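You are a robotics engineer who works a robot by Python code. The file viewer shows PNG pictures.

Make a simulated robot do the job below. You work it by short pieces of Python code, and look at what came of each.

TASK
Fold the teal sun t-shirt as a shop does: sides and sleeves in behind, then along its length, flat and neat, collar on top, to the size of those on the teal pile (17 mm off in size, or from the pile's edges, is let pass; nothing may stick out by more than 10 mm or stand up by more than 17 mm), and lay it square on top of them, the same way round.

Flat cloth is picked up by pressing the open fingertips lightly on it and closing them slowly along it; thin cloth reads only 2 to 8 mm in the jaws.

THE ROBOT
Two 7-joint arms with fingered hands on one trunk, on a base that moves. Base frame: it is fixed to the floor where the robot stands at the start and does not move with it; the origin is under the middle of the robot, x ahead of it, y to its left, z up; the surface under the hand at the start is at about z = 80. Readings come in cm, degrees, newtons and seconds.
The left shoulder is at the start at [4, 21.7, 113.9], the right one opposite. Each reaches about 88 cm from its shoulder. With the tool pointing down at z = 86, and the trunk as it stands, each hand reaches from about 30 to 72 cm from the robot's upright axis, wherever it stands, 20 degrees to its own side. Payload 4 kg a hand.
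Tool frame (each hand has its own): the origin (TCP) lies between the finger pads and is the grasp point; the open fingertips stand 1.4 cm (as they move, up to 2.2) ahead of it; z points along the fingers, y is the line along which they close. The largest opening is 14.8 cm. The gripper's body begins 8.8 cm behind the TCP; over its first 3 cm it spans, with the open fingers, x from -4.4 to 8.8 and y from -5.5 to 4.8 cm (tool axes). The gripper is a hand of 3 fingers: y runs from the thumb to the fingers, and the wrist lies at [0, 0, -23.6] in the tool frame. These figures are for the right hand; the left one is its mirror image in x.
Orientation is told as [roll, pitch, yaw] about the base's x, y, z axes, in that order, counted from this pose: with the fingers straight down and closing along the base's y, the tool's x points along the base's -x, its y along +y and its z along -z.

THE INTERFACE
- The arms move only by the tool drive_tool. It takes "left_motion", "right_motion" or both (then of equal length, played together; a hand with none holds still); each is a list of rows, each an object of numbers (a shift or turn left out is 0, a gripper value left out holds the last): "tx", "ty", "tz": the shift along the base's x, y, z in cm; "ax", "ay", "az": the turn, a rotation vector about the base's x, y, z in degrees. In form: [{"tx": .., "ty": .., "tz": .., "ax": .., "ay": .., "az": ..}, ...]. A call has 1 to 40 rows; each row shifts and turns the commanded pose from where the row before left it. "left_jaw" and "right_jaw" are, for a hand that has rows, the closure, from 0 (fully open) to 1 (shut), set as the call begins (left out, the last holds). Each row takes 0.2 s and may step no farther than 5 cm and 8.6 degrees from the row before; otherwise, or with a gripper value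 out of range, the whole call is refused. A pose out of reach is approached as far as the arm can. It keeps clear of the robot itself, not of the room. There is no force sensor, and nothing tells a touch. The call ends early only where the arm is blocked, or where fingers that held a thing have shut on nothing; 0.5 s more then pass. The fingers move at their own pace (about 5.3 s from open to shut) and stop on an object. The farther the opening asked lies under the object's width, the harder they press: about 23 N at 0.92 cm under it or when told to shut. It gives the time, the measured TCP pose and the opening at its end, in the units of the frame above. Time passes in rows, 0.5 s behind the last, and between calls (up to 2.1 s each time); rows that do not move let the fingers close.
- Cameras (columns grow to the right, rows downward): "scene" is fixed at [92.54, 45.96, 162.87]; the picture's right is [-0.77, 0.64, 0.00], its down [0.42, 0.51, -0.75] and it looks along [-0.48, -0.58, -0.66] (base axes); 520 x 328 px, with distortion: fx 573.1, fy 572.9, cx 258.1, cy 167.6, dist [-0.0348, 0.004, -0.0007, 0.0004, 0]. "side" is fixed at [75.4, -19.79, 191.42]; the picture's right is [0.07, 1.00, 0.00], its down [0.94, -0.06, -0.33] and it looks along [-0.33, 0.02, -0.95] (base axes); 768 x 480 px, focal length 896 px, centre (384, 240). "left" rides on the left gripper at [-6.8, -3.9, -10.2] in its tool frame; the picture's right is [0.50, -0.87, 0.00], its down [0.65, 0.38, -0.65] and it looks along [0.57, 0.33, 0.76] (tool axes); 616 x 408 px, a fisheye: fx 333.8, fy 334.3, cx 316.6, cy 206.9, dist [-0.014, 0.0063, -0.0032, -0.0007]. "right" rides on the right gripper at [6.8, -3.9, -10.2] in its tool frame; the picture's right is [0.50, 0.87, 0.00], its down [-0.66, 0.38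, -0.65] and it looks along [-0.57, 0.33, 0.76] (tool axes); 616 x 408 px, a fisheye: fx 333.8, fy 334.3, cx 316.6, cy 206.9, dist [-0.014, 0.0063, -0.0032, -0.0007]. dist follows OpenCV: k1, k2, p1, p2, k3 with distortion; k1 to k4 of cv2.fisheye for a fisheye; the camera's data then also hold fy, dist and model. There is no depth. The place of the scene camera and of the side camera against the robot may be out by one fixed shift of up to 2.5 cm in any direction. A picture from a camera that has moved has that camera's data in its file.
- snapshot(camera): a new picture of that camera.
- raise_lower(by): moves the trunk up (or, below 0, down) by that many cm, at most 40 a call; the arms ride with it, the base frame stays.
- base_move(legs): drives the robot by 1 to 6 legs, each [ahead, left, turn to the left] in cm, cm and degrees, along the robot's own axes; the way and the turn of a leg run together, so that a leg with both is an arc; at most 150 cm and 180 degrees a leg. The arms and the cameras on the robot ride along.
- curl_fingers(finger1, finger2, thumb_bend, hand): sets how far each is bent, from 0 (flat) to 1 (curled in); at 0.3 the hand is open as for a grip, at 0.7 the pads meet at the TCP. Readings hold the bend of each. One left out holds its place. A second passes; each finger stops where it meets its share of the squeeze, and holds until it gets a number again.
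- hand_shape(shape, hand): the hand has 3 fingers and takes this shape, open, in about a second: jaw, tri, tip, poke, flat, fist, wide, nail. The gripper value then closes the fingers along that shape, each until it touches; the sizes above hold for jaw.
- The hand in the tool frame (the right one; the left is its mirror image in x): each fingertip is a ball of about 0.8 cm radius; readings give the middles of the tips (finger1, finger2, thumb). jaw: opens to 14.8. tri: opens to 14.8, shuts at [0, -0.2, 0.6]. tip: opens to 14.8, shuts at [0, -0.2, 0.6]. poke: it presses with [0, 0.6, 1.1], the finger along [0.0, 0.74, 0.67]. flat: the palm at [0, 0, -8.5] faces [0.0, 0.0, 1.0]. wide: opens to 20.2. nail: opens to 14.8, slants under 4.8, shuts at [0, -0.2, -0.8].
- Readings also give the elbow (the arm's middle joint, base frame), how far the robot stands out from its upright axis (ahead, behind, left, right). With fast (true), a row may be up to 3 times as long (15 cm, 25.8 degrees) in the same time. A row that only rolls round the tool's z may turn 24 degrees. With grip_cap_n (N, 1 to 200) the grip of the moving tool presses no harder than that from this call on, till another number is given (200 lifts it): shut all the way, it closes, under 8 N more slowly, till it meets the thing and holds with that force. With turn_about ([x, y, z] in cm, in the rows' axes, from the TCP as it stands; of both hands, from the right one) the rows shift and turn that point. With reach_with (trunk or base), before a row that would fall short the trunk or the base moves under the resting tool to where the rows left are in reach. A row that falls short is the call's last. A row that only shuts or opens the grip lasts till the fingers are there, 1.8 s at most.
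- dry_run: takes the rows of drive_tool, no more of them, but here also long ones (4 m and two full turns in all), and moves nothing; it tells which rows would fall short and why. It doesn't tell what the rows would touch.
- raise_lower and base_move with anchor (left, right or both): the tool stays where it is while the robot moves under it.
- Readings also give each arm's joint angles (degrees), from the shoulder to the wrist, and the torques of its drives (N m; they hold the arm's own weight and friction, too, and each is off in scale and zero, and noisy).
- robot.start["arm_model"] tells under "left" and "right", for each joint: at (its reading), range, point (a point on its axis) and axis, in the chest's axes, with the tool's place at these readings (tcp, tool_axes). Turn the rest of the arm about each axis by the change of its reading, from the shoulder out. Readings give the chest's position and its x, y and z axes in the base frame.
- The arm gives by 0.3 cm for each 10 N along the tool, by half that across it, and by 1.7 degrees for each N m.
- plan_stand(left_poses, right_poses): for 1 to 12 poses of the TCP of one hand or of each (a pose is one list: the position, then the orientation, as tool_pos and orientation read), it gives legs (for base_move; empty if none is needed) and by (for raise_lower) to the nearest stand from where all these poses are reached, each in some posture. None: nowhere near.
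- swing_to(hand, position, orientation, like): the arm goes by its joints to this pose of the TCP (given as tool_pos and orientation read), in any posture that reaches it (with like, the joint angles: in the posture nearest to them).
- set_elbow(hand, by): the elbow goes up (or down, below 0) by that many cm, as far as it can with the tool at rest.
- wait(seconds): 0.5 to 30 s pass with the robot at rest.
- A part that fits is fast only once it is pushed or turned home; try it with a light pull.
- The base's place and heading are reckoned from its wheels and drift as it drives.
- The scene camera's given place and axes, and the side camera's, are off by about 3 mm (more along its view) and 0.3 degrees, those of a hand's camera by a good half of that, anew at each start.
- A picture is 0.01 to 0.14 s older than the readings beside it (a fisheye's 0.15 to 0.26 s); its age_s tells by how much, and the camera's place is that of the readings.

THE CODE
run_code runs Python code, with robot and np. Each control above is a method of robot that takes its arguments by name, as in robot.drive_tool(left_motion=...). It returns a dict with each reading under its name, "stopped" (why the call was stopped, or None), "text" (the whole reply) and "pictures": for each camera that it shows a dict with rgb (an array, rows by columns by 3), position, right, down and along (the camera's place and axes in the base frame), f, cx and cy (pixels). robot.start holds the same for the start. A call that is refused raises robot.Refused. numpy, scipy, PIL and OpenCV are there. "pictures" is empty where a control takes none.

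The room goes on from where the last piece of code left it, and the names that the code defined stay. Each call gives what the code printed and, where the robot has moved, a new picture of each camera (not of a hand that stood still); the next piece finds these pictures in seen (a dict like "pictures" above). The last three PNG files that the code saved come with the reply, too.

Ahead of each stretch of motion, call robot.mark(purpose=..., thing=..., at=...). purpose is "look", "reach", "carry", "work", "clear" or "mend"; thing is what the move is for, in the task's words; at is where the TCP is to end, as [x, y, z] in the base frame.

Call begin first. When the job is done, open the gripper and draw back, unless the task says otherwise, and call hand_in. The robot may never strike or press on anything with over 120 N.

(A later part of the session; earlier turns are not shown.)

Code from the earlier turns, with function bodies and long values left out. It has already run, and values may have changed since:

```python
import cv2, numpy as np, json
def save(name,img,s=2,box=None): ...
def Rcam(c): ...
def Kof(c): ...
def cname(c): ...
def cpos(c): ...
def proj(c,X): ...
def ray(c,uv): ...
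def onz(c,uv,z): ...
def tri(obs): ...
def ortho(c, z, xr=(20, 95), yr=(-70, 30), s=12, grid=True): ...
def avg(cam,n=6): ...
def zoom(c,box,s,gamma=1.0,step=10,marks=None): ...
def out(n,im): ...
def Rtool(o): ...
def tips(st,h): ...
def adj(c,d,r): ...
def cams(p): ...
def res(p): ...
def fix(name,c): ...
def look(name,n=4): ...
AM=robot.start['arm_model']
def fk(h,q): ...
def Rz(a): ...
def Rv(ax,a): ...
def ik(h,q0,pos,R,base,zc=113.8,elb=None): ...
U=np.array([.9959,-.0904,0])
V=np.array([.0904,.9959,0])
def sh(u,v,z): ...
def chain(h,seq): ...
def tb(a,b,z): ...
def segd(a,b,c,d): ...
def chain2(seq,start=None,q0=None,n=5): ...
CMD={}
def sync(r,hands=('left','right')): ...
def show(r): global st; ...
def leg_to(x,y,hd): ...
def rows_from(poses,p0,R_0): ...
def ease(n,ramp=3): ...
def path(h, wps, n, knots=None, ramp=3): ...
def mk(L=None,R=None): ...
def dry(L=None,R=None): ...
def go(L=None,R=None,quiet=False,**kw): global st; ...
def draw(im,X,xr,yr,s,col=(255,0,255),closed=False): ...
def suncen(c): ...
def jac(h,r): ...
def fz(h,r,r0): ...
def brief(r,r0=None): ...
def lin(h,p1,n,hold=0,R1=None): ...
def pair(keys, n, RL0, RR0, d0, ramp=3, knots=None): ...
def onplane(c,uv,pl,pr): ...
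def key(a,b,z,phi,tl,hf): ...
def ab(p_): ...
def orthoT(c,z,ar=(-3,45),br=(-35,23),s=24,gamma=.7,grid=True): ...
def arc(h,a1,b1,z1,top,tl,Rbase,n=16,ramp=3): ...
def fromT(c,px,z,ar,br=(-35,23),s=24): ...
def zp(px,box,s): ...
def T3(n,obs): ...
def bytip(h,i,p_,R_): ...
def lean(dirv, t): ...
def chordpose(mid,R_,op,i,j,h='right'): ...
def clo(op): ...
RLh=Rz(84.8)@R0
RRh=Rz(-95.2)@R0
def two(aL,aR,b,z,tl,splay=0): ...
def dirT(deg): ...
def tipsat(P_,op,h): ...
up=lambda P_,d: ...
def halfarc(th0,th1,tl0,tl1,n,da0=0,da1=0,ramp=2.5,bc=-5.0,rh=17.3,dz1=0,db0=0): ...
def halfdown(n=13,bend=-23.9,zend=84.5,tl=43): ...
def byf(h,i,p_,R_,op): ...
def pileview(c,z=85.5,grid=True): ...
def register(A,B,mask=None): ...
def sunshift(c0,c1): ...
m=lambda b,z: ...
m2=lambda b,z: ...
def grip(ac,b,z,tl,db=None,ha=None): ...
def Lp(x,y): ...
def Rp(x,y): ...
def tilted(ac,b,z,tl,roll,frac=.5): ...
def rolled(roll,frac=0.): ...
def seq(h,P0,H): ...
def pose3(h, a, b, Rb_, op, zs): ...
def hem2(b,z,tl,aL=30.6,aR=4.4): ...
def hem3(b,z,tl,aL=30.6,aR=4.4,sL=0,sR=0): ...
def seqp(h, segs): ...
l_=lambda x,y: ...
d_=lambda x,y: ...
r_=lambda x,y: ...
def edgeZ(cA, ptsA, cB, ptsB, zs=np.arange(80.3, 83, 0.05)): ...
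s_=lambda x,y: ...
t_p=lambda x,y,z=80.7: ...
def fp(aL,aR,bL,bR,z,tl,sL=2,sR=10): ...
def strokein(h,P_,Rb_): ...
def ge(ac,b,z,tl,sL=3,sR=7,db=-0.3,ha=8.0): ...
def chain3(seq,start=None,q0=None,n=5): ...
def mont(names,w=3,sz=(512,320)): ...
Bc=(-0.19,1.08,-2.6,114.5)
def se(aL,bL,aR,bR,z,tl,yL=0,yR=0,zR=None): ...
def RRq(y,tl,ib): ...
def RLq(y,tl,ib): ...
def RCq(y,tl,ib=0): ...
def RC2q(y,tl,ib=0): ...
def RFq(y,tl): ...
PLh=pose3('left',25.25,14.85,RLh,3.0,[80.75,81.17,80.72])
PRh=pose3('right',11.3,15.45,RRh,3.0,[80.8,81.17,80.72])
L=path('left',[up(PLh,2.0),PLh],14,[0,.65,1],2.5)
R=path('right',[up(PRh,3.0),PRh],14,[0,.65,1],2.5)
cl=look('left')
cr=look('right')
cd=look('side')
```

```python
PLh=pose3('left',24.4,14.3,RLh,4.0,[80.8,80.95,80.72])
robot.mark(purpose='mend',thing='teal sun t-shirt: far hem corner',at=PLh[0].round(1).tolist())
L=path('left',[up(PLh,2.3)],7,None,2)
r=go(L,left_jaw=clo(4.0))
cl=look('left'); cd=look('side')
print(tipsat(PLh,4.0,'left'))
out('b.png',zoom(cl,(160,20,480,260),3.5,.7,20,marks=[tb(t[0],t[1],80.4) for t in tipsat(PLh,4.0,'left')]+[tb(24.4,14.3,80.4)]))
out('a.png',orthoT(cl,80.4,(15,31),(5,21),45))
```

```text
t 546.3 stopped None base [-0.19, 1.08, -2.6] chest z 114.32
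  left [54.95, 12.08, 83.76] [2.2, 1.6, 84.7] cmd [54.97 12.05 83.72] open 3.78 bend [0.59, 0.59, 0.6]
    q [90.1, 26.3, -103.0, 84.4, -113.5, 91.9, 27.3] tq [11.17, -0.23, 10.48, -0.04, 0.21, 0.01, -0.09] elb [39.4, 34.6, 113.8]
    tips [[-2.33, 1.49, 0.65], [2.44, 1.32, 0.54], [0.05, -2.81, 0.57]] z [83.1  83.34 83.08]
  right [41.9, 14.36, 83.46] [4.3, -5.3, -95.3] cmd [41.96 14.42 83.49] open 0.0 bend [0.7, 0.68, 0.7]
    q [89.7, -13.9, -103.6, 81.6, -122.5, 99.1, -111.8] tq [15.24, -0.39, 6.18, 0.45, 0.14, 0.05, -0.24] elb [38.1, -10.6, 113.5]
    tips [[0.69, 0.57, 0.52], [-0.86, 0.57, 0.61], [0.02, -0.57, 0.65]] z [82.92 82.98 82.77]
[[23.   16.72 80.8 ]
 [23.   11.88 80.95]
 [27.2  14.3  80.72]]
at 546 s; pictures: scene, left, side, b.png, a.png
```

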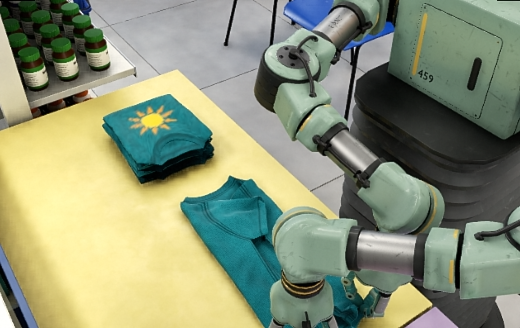

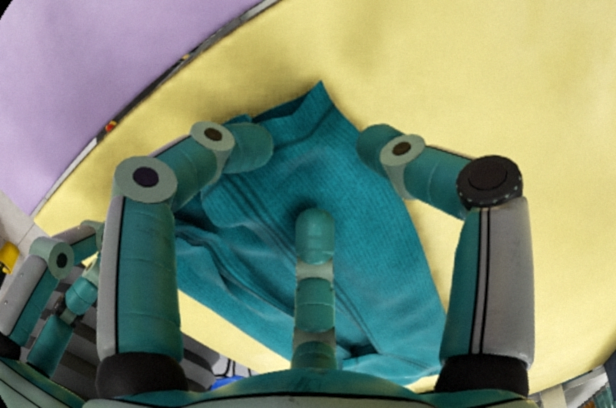

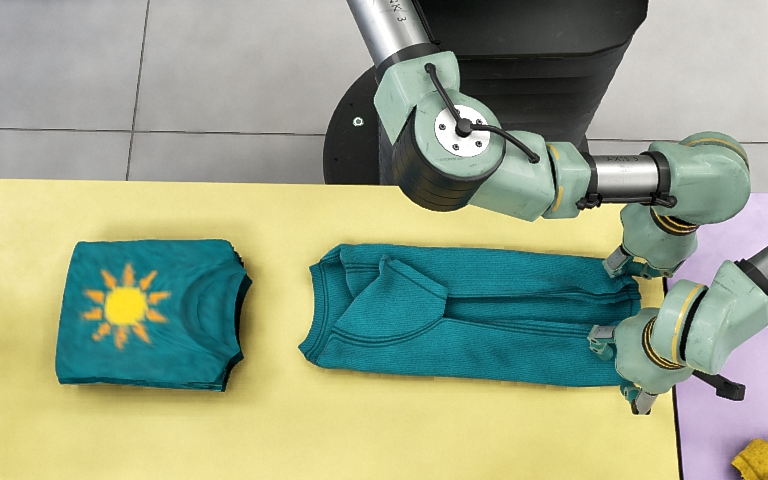

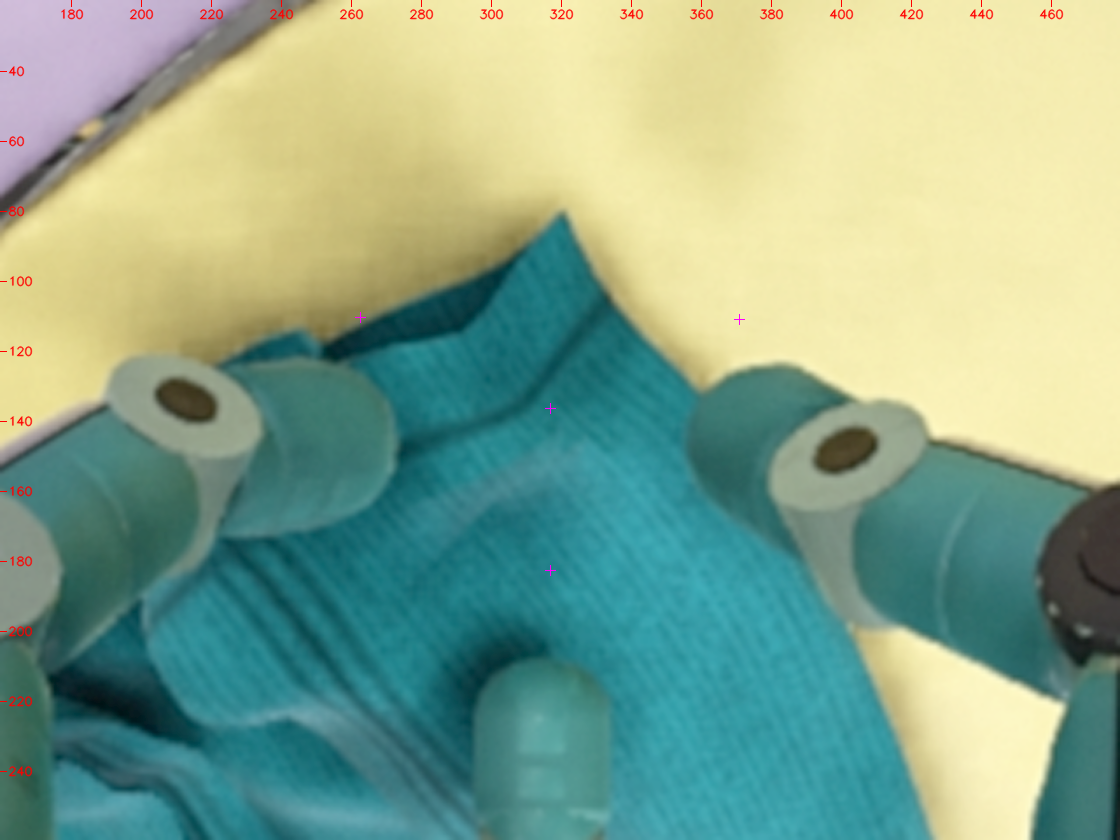

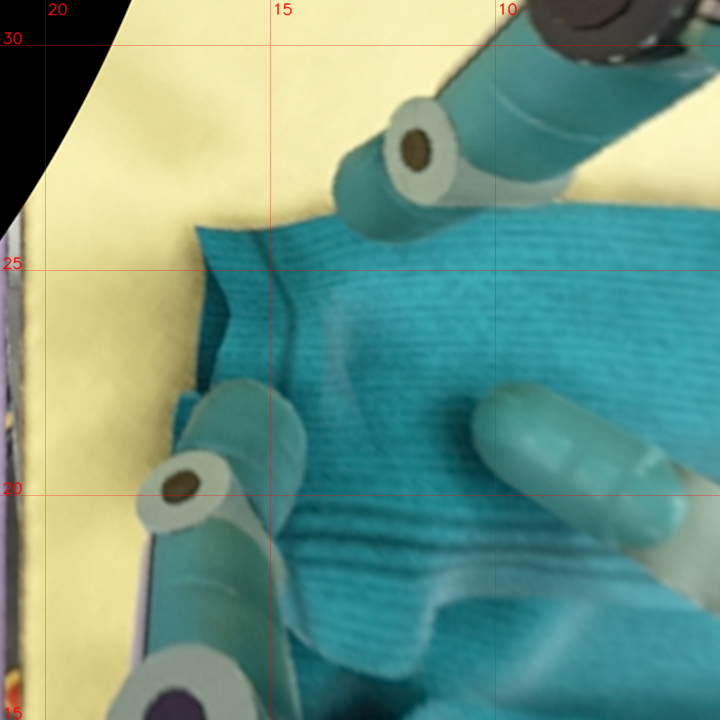

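```python
PLh=pose3('left',24.3,13.8,RLh,3.8,[80.8,80.85,80.78])
print(tipsat(PLh,3.8,'left'))
L=path('left',[up(PLh,.8),PLh],6,[0,.6,1],2)
r=go(L)
cl0=look('left')
r=go(lin('left',PLh[0],9),left_jaw=1)
cl=look('left')
out('b.png',np.vstack([zoom(cl0,(100,0,540,300),2.2,.7,0),zoom(cl,(100,0,540,300),2.2,.7,0)]))
```

```text
[[22.95 16.14 80.8 ]
 [22.95 11.46 80.85]
 [27.   13.8  80.78]]
t 548.1 stopped None base [-0.19, 1.08, -2.6] chest z 114.33
  left [54.79, 11.56, 81.83] [0.6, 0.7, 84.6] cmd [54.81 11.55 81.41] open 3.98 bend [0.59, 0.6, 0.6]
    q [88.2, 25.5, -103.6, 85.2, -116.2, 89.7, 30.5] tq [8.2, -0.24, 6.78, -0.29, 0.05, -0.03, -0.14] elb [39.5, 34.2, 112.6]
    tips [[-2.33, 1.49, 0.65], [2.38, 1.44, 0.59], [0.05, -2.81, 0.57]] z [81.17 81.28 81.23]
  right [41.88, 14.35, 83.47] [4.3, -5.3, -95.3] cmd [41.96 14.42 83.49] open 0.0 bend [0.7, 0.68, 0.7]
    q [89.7, -13.9, -103.6, 81.4, -122.5, 99.0, -111.9] tq [15.22, -0.32, 5.86, 0.12, 0.05, 0.04, -0.22] elb [38.1, -10.6, 113.5]
    tips [[0.69, 0.57, 0.52], [-0.86, 0.57, 0.61], [0.02, -0.57, 0.65]] z [82.93 82.99 82.78]
t 552.3 stopped None base [-0.19, 1.08, -2.6] chest z 114.32
  left [54.85, 11.63, 81.7] [0.4, 0.4, 84.7] cmd [54.81 11.55 81.41] open 0.53 bend [0.68, 0.7, 0.7]
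    q [88.2, 25.4, -103.8, 85.3, -116.6, 89.7, 30.8] tq [9.12, -0.84, 8.23, 0.31, 0.5, 0.06, -0.16] elb [39.5, 34.1, 112.6]
    tips [[-0.95, 0.78, 0.58], [1.05, 0.59, 0.12], [-0.04, -0.34, 0.63]] z [81.12 81.59 81.07]
  right [41.88, 14.36, 83.47] [4.3, -5.3, -95.3] cmd [41.96 14.42 83.49] open 0.0 bend [0.7, 0.68, 0.7]
    q [89.7, -13.9, -103.6, 81.5, -122.5, 99.1, -111.8] tq [15.33, 0.01, 6.02, 0.61, 0.05, 0.02, -0.3] elb [38.1, -10.6, 113.5]
    tips [[0.69, 0.57, 0.52], [-0.86, 0.57, 0.61], [0.02, -0.57, 0.65]] z [82.93 82.99 82.78]
at 553 s; pictures: scene, left, side, b.png
```

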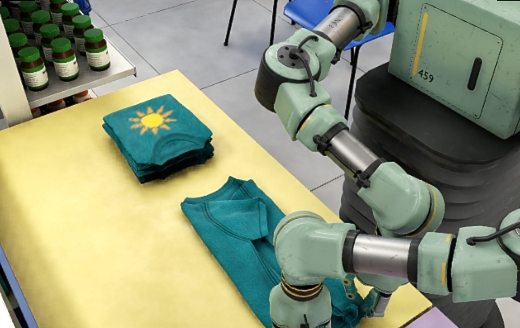

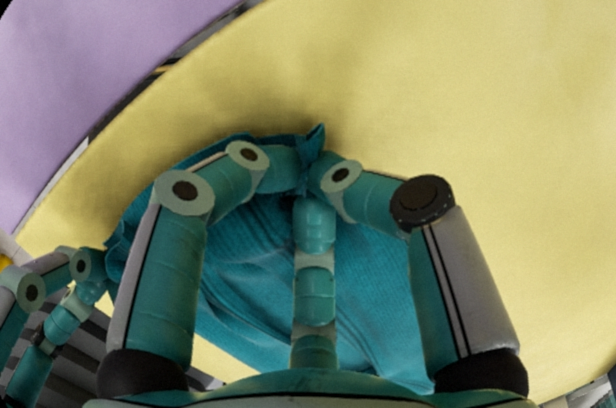

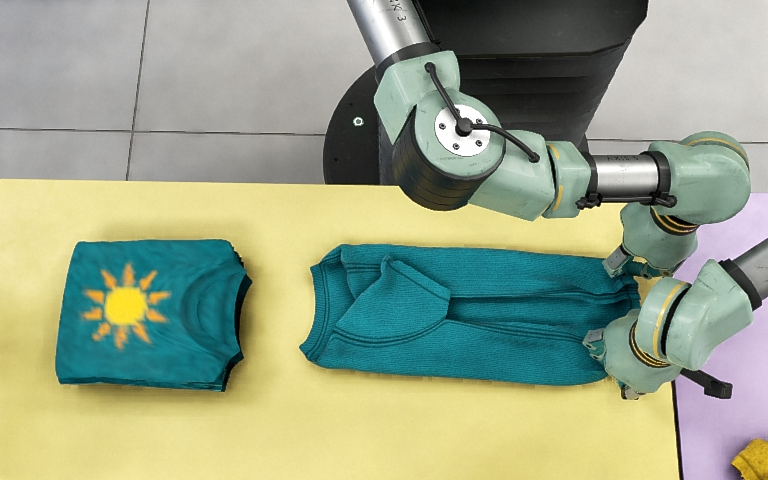

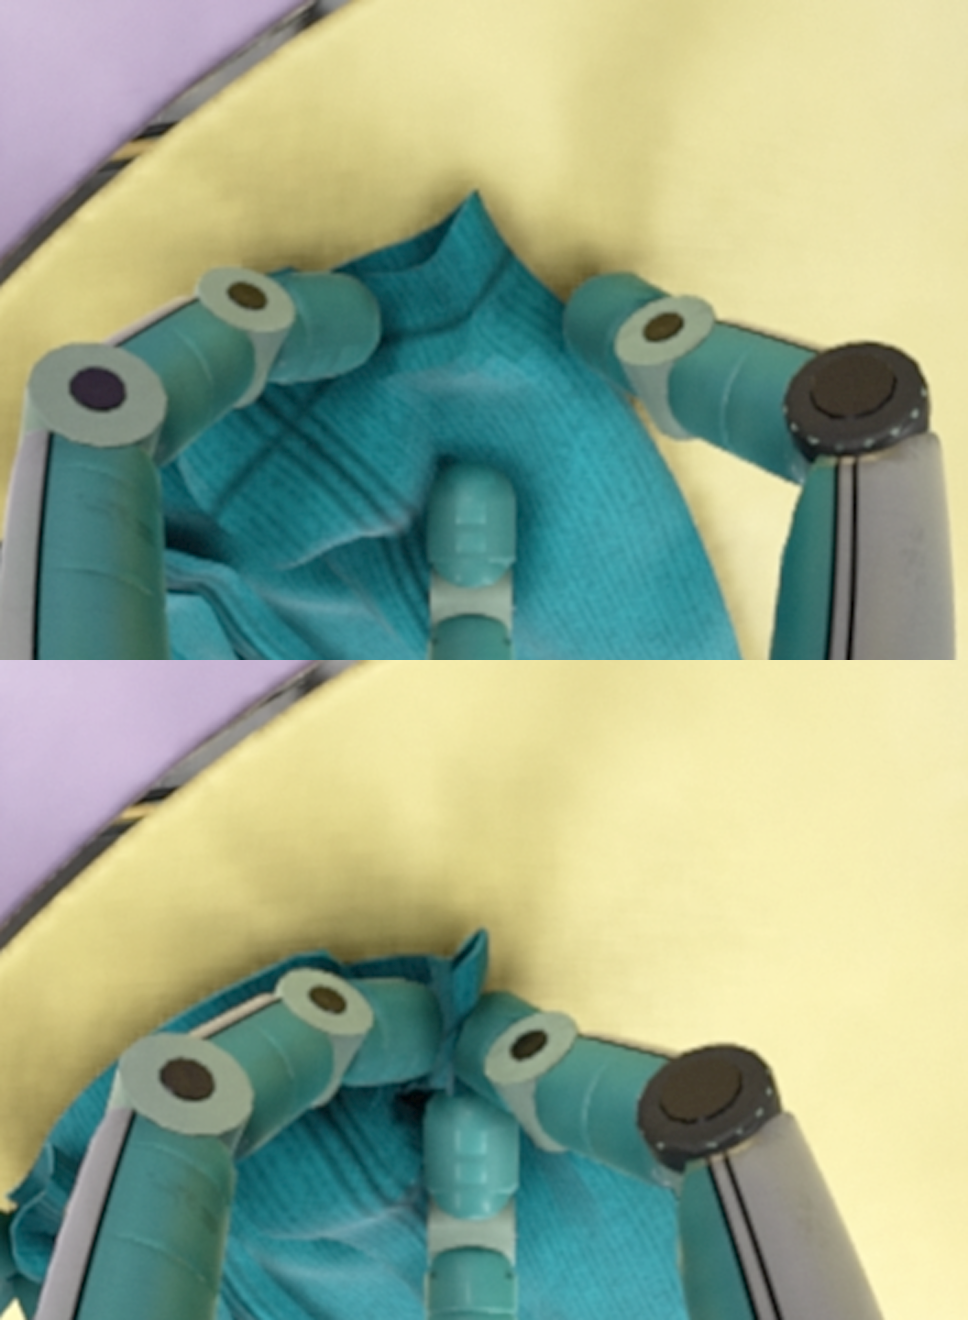

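```python
print(np.array(AM['right']['range']).T, np.array(AM['left']['range']).T)
def hp(ac,b,z,tl,ang,sL=3,sR=6,ha=6.6,d=.7):
    # ang: direction of the cloth from the fold (0:+b, 90:up, 180:-b); right pinch lies d*2 farther along it
    db,dz=d*np.cos(np.radians(ang)),d*np.sin(np.radians(ang))
    return (tb(ac+ha,b-db,z-dz),lean(V,tl)@lean(-U,sL)@RLh),(tb(ac-ha,b+db,z+dz),lean(V,tl)@lean(U,sR)@RRh)
B4=(-2.7,-16.5,-12,114.3)
w1=hp(17.8,16.6,85.0,-4,10); w2=hp(17.7,16.0,89.0,-6,25); w3=hp(17.5,10.5,94.0,0,50); w4=hp(17.3,0.5,96.3,12,90)
chain3([('w1',)+w1+(Bc,),('w2',)+w2+(Bc,),('w3',)+w3+(Bc,),('w4',)+w4+(Bc,),('w4',)+w4+(B4,),('w5',)+hp(17,-8,93,24,130)+(B4,),('w6',)+hp(16.8,-15,85,36,170)+(B4,)])
kn=[0,.16,.34,.63,1]
L=path('left',[w1[0],w2[0],w3[0],w4[0]],26,kn,3); R=path('right',[w1[1],w2[1],w3[1],w4[1]],26,kn,3)
dry(L,R)
```

```text
[[ -66.  -23. -147.    2. -164. -164. -172.]
 [ 170.  147.  147.  144.  164.  164.  172.]] [[ -66.  -23. -147.    2. -164. -164. -172.]
 [ 170.  147.  147.  144.  164.  164.  172.]]
w1     | l q[  95.   27. -111.   82. -102.   84.   24.] e0.0 elb[  6.  36. 117.] r53 | r q[  94.  -17. -107.   79. -115.   93. -110.] e0.0 elb[  9.  -8. 116.] r54 gap 11
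w2     | l q[ 100.   28. -112.   84.  -97.   85.   23.] e0.0 elb[  6.  37. 119.] r52 | r q[  99.  -17. -105.   79. -113.   97. -113.] e0.0 elb[  9.  -8. 119.] r54 gap 11
w3     | l q[ 104.   19. -110.   81. -100.   94.   27.] e0.0 elb[  8.  31. 122.] r53 | r q[ 104.   -3. -100.   97. -111.   95. -107.] e0.0 elb[ 10. -16. 123.] r48 gap 12
w4     | l q[ 105.   -2. -111.   66. -105.  109.   25.] e0.0 elb[  9.  18. 123.] r57 | r q[ 106.   21.  -98.  120. -110.   83. -102.] e0.0 elb[ 10. -32. 124.] r38 gap 13
w4     | l q[ 109.   36. -113.   91. -114.  110.   23.] e0.0 elb[  8.  17. 123.] r50 | r q[ 105.  -16.  -97.   82. -103.   82. -111.] e0.0 elb[  5. -32. 123.] r53 gap 13
w5     | l q[ 104.   18. -114.   83. -120.  118.   29.] e0.0 elb[ 12.   6. 122.] r52 | r q[ 101.    4. -102.  107. -108.   62.  -98.] e0.0 elb[  7. -45. 121.] r44 gap 15
w6     | l q[  94.   -2. -122.   64. -123.  122.   27.] e0.0 elb[ 12.  -6. 115.] r58 | r q[  92.   20. -114.  116. -119.   38.  -90.] e0.0 elb[  5. -55. 115.] r40 gap 15
every row is in reach
left fingertips at the last pose, as now bent (base frame): [[52.4, -0.5, 95.2], [52.4, -2.6, 95.3], [53.5, -1.5, 95.0]]
right fingertips at the last pose, as now bent (base frame): [[40.7, 0.2, 96.7], [40.6, -1.4, 96.3], [39.5, -0.3, 96.3]]
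at 555 s; pictures: scene, side
```

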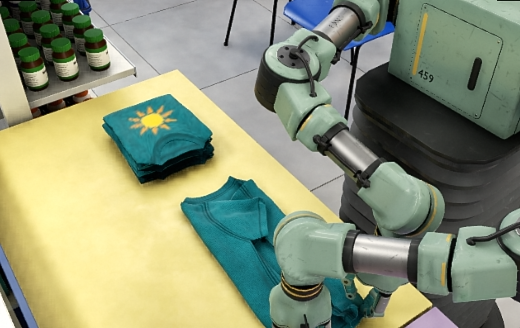

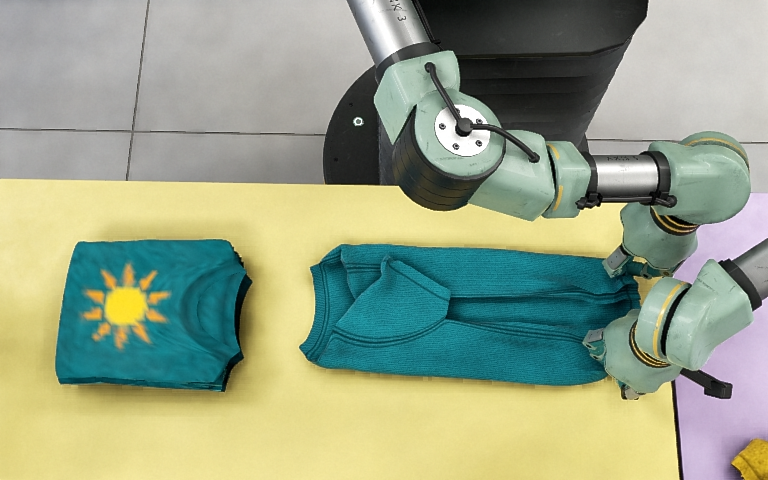

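```python
robot.mark(purpose='work',thing='teal sun t-shirt: fold along its length',at=w4[0][0].round(1).tolist())
r=go(L[:17],R[:17])
Lrest,Rrest=L[17:],R[17:]
cd=look('side'); cs=look('scene'); cl=look('left'); cr=look('right')
out('a.png',orthoT(cd,80.6,(0,35),(-35,23),18))
out('b.png',np.vstack([zoom(cl,(60,60,560,408),1.9,.7,0),zoom(cr,(60,60,560,408),1.9,.7,0)]))
```

```text
t 559.2 stopped None base [-0.19, 1.08, -2.6] chest z 114.33
  left [54.12, 6.95, 93.81] [3.1, -1.6, 84.7] cmd [54.15  6.94 93.82] open 0.5 bend [0.68, 0.7, 0.7]
    q [101.0, 18.4, -102.4, 82.3, -109.1, 103.4, 26.8] tq [11.63, 0.39, 10.72, -1.25, 0.28, -0.01, -0.16] elb [40.2, 29.8, 120.6]
    tips [[-0.87, 0.97, 0.57], [1.09, 0.77, 0.09], [0.02, -0.33, 0.46]] z [93.32 93.73 93.33]
  right [41.03, 8.85, 94.96] [5.7, 1.3, -95.2] cmd [41.08  8.96 94.94] open 0.0 bend [0.7, 0.69, 0.7]
    q [99.4, 0.2, -92.4, 101.4, -119.9, 103.8, -108.7] tq [15.47, 0.63, 6.21, -0.44, 0.17, 0.03, -0.3] elb [39.0, -19.4, 120.3]
    tips [[0.69, 0.57, 0.52], [-0.86, 0.57, 0.61], [0.02, -0.57, 0.65]] z [94.51 94.39 94.26]
at 561 s; pictures: scene, right, left, side, a.png, b.png
```

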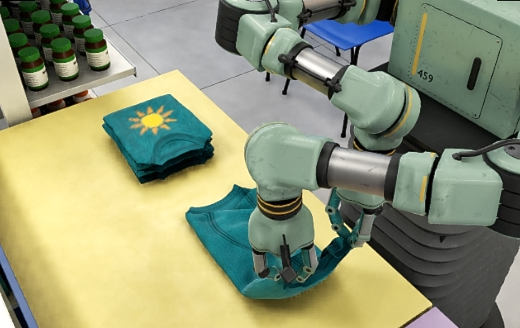

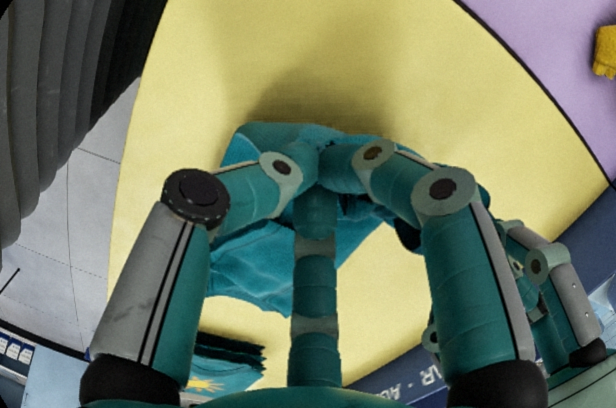

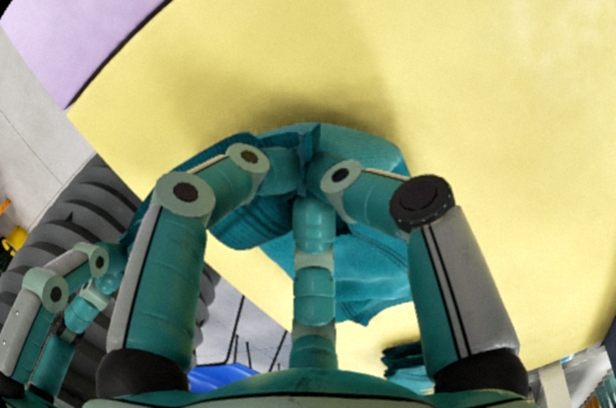

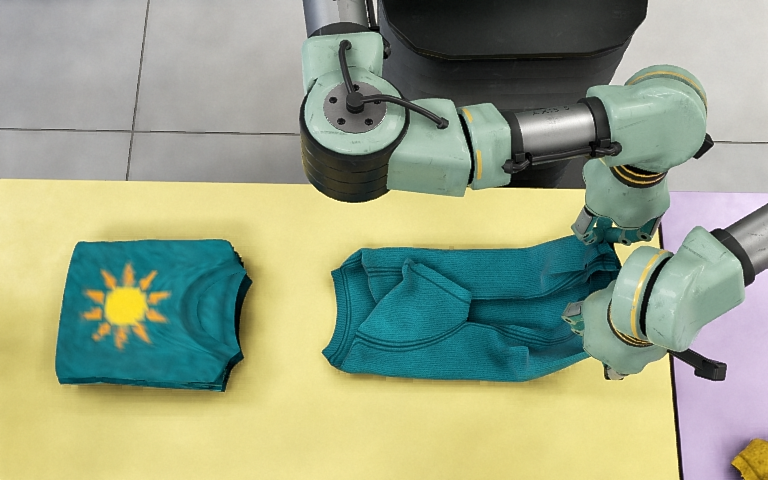

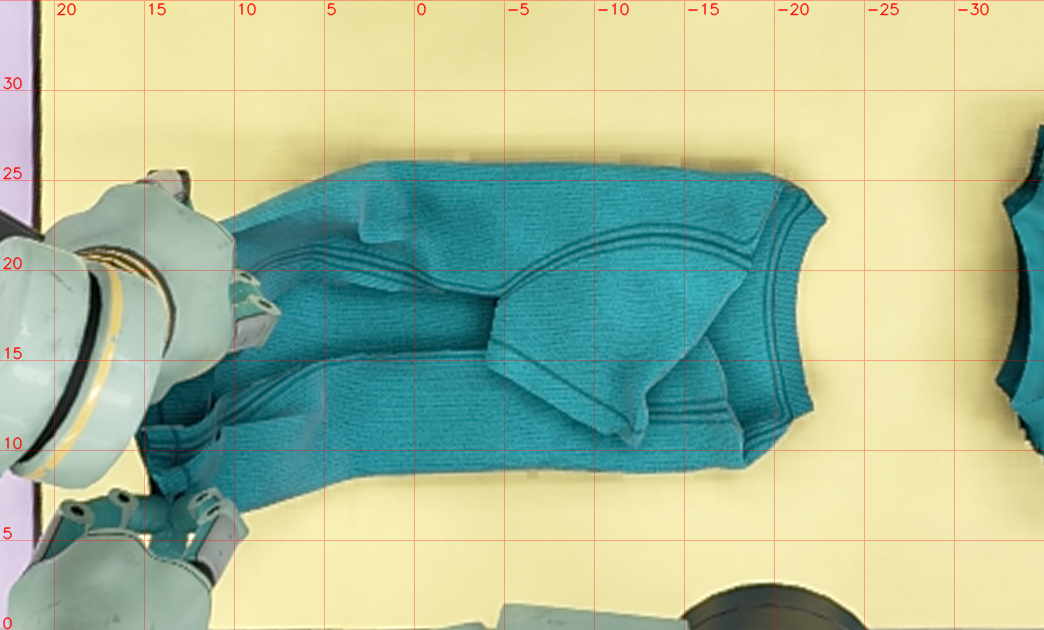

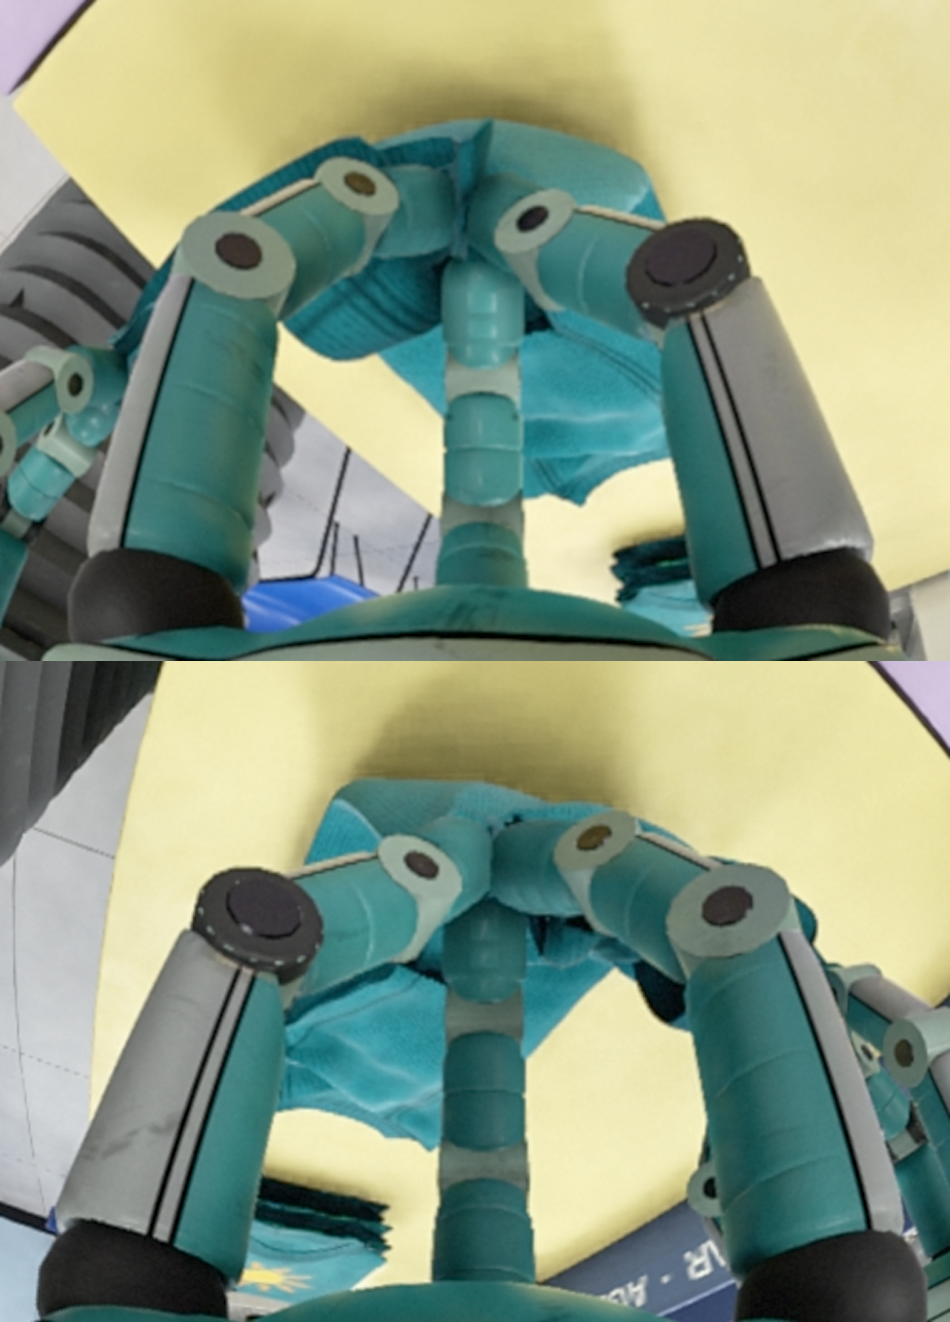

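```python
w4=hp(17.35,0.5,96.3,12,90)
r=go(path('left',[w4[0]],8,None,2),path('right',[w4[1]],8,None,2),quiet=True)
lg=leg_to(*B4[:3]); print(lg)
r=robot.base_move(legs=[lg],anchor='both'); print(r['stopped']); show(r)
for h in('left','right'): print(h,ab(r[h+'_tool_pos']),ab(CMD[h][0]))
cd=look('side'); cs=look('scene'); cl=look('left'); cr=look('right')
out('a.png',orthoT(cd,80.6,(0,35),(-35,23),18))
out('b.png',np.vstack([zoom(cl,(60,60,560,408),1.9,.7,0),zoom(cr,(60,60,560,408),1.9,.7,0)]))
```

```text
[-0.26, -17.78, -9.4]
None
t 568.5 stopped None base [-2.76, -16.29, -12.0] chest z 114.3
  left [53.29, -1.62, 95.55] [2.9, -12.3, 84.4] cmd [53.25 -1.67 95.6 ] open 0.48 bend [0.68, 0.7, 0.7]
    q [110.5, 35.9, -114.6, 93.0, -112.9, 108.6, 24.3] tq [10.2, -2.52, 10.49, -2.06, 0.2, 0.13, -0.15] elb [38.8, 16.4, 124.1]
    tips [[-0.87, 0.97, 0.57], [1.05, 0.71, 0.15], [0.01, -0.27, 0.52]] z [95.23 95.22 95.03]
  right [40.09, -0.56, 96.95] [5.8, 12.1, -95.4] cmd [40.1  -0.47 97.  ] open 0.0 bend [0.7, 0.69, 0.7]
    q [97.8, -16.0, -87.4, 83.6, -118.1, 95.2, -114.5] tq [15.21, 1.73, 6.37, 0.09, 0.06, -0.18, -0.24] elb [32.6, -33.0, 119.2]
    tips [[0.69, 0.57, 0.52], [-0.86, 0.57, 0.61], [0.02, -0.57, 0.65]] z [96.65 96.23 96.27]
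left [23.99  0.55 95.55] [23.95  0.5  95.6 ]
right [10.75  0.41 96.95] [10.75  0.5  97.  ]
at 569 s; pictures: scene, right, left, side, a.png, b.png
```

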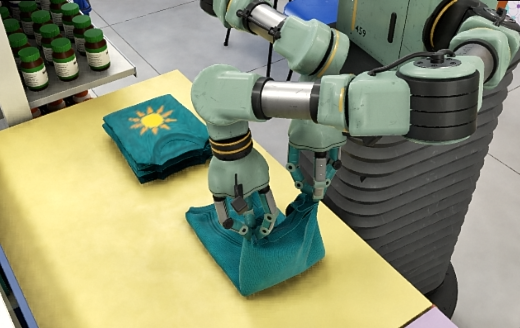

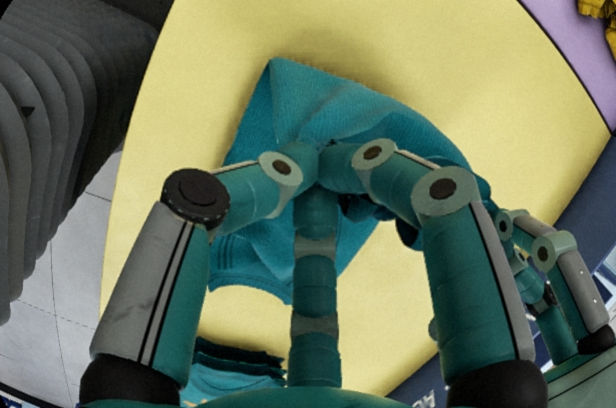

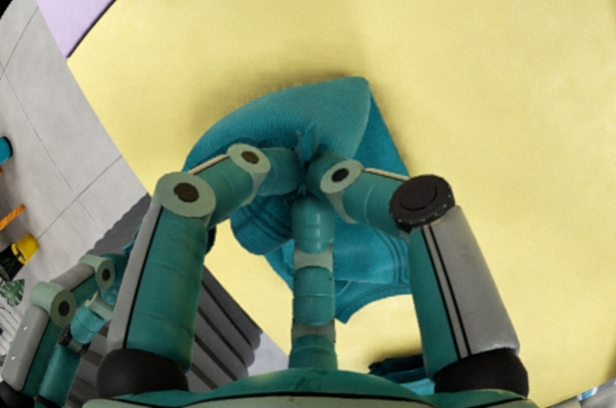

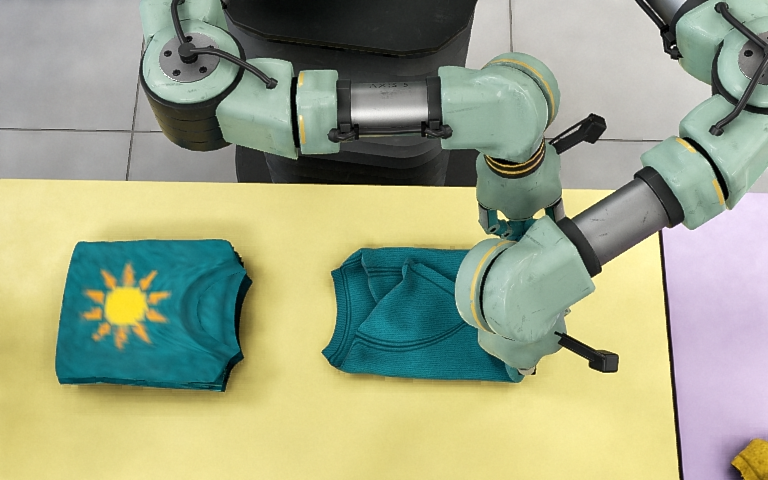

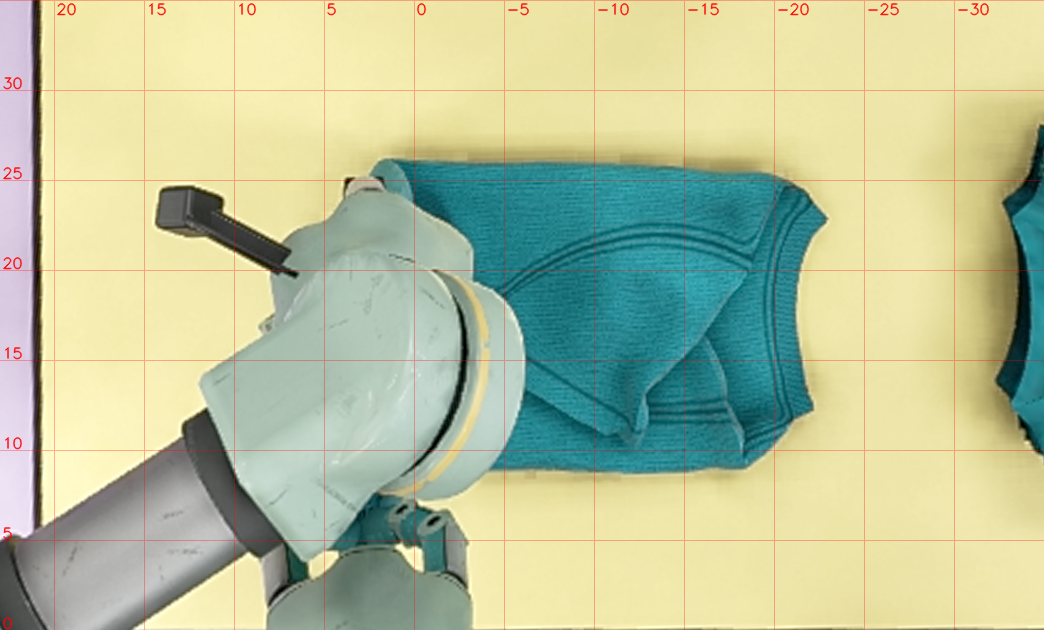

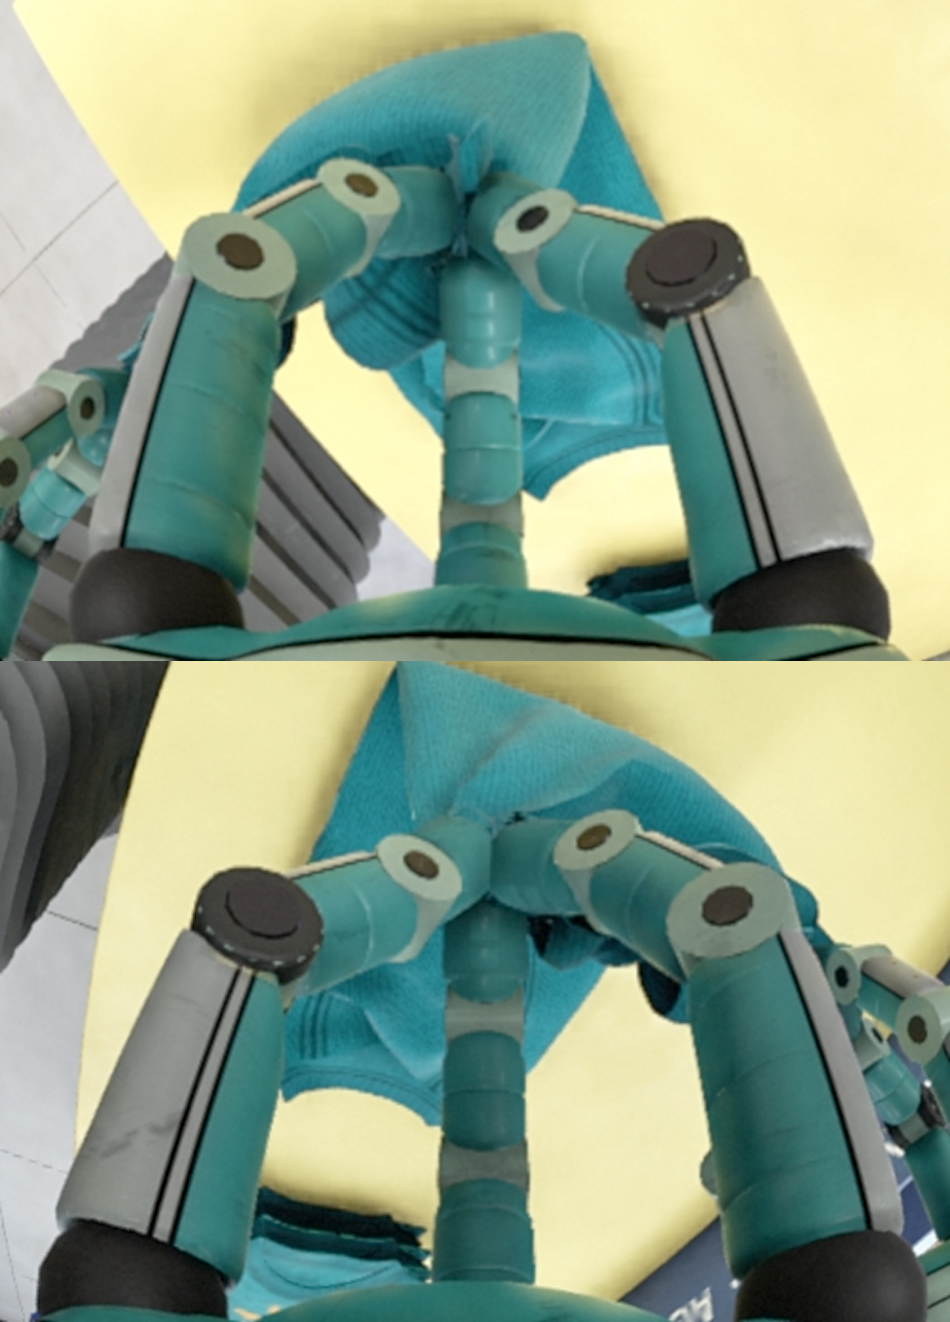

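```python
w5=hp(17.25,-7.5,93.3,24,125); w6=hp(17.1,-13.6,86.2,35,165)
robot.mark(purpose='work',thing='teal sun t-shirt: fold along its length',at=w6[0][0].round(1).tolist())
L=path('left',[w5[0],w6[0]],17,[0,.48,1],3); R=path('right',[w5[1],w6[1]],17,[0,.48,1],3)
d_=robot.dry_run(**mk(L,R))['text']; print(d_[:400])
if d_.startswith('every'):
    r=go(L,R)
    cd=look('side'); cs=look('scene'); cl=look('left'); cr=look('right')
    out('a.png',orthoT(cd,81.2,(0,35),(-35,10),22))
    out('b.png',np.vstack([zoom(cl,(60,0,560,408),1.7,.7,0),zoom(cr,(60,0,560,408),1.7,.7,0)]))
    out('c.png',zoom(cs,(160,150,360,320),5,.7,10))
```

```text
every row is in reach
left fingertips at the last pose, as now bent (base frame): [[51.0, -14.1, 86.0], [51.0, -15.8, 85.4], [52.1, -14.9, 85.6]]
right fingertips at the last pose, as now bent (base frame): [[39.2, -14.7, 86.4], [39.1, -15.9, 85.4], [38.0, -14.9, 85.7]]
t 572.5 stopped None base [-2.76, -16.28, -12.0] chest z 114.28
  left [51.8, -15.06, 85.96] [2.9, -35.4, 84.4] cmd [ 51.78 -15.01  86.02] open 0.46 bend [0.68, 0.7, 0.7]
    q [98.2, 0.7, -125.1, 69.3, -117.6, 117.0, 30.9] tq [12.51, -0.04, 7.49, -2.7, 0.07, 0.17, -0.11] elb [40.9, -5.7, 117.9]
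    tips [[-0.87, 0.97, 0.57], [1.05, 0.71, 0.15], [0.01, -0.27, 0.52]] z [86.04 85.26 85.52]
  right [38.45, -15.35, 86.33] [5.7, 35.0, -95.4] cmd [ 38.52 -15.17  86.38] open 0.0 bend [0.7, 0.69, 0.7]
    q [72.7, 20.7, -85.8, 115.9, -130.0, 70.6, -109.5] tq [14.7, -0.25, 6.19, 1.97, 0.06, -0.45, -0.2] elb [27.5, -55.4, 104.1]
    tips [[0.58, 0.61, 0.53], [-0.86, 0.57, 0.61], [-0.01, -0.51, 0.64]] z [86.28 85.39 85.76]
at 574 s; pictures: scene, right, left, side, a.png, b.png, c.png
```

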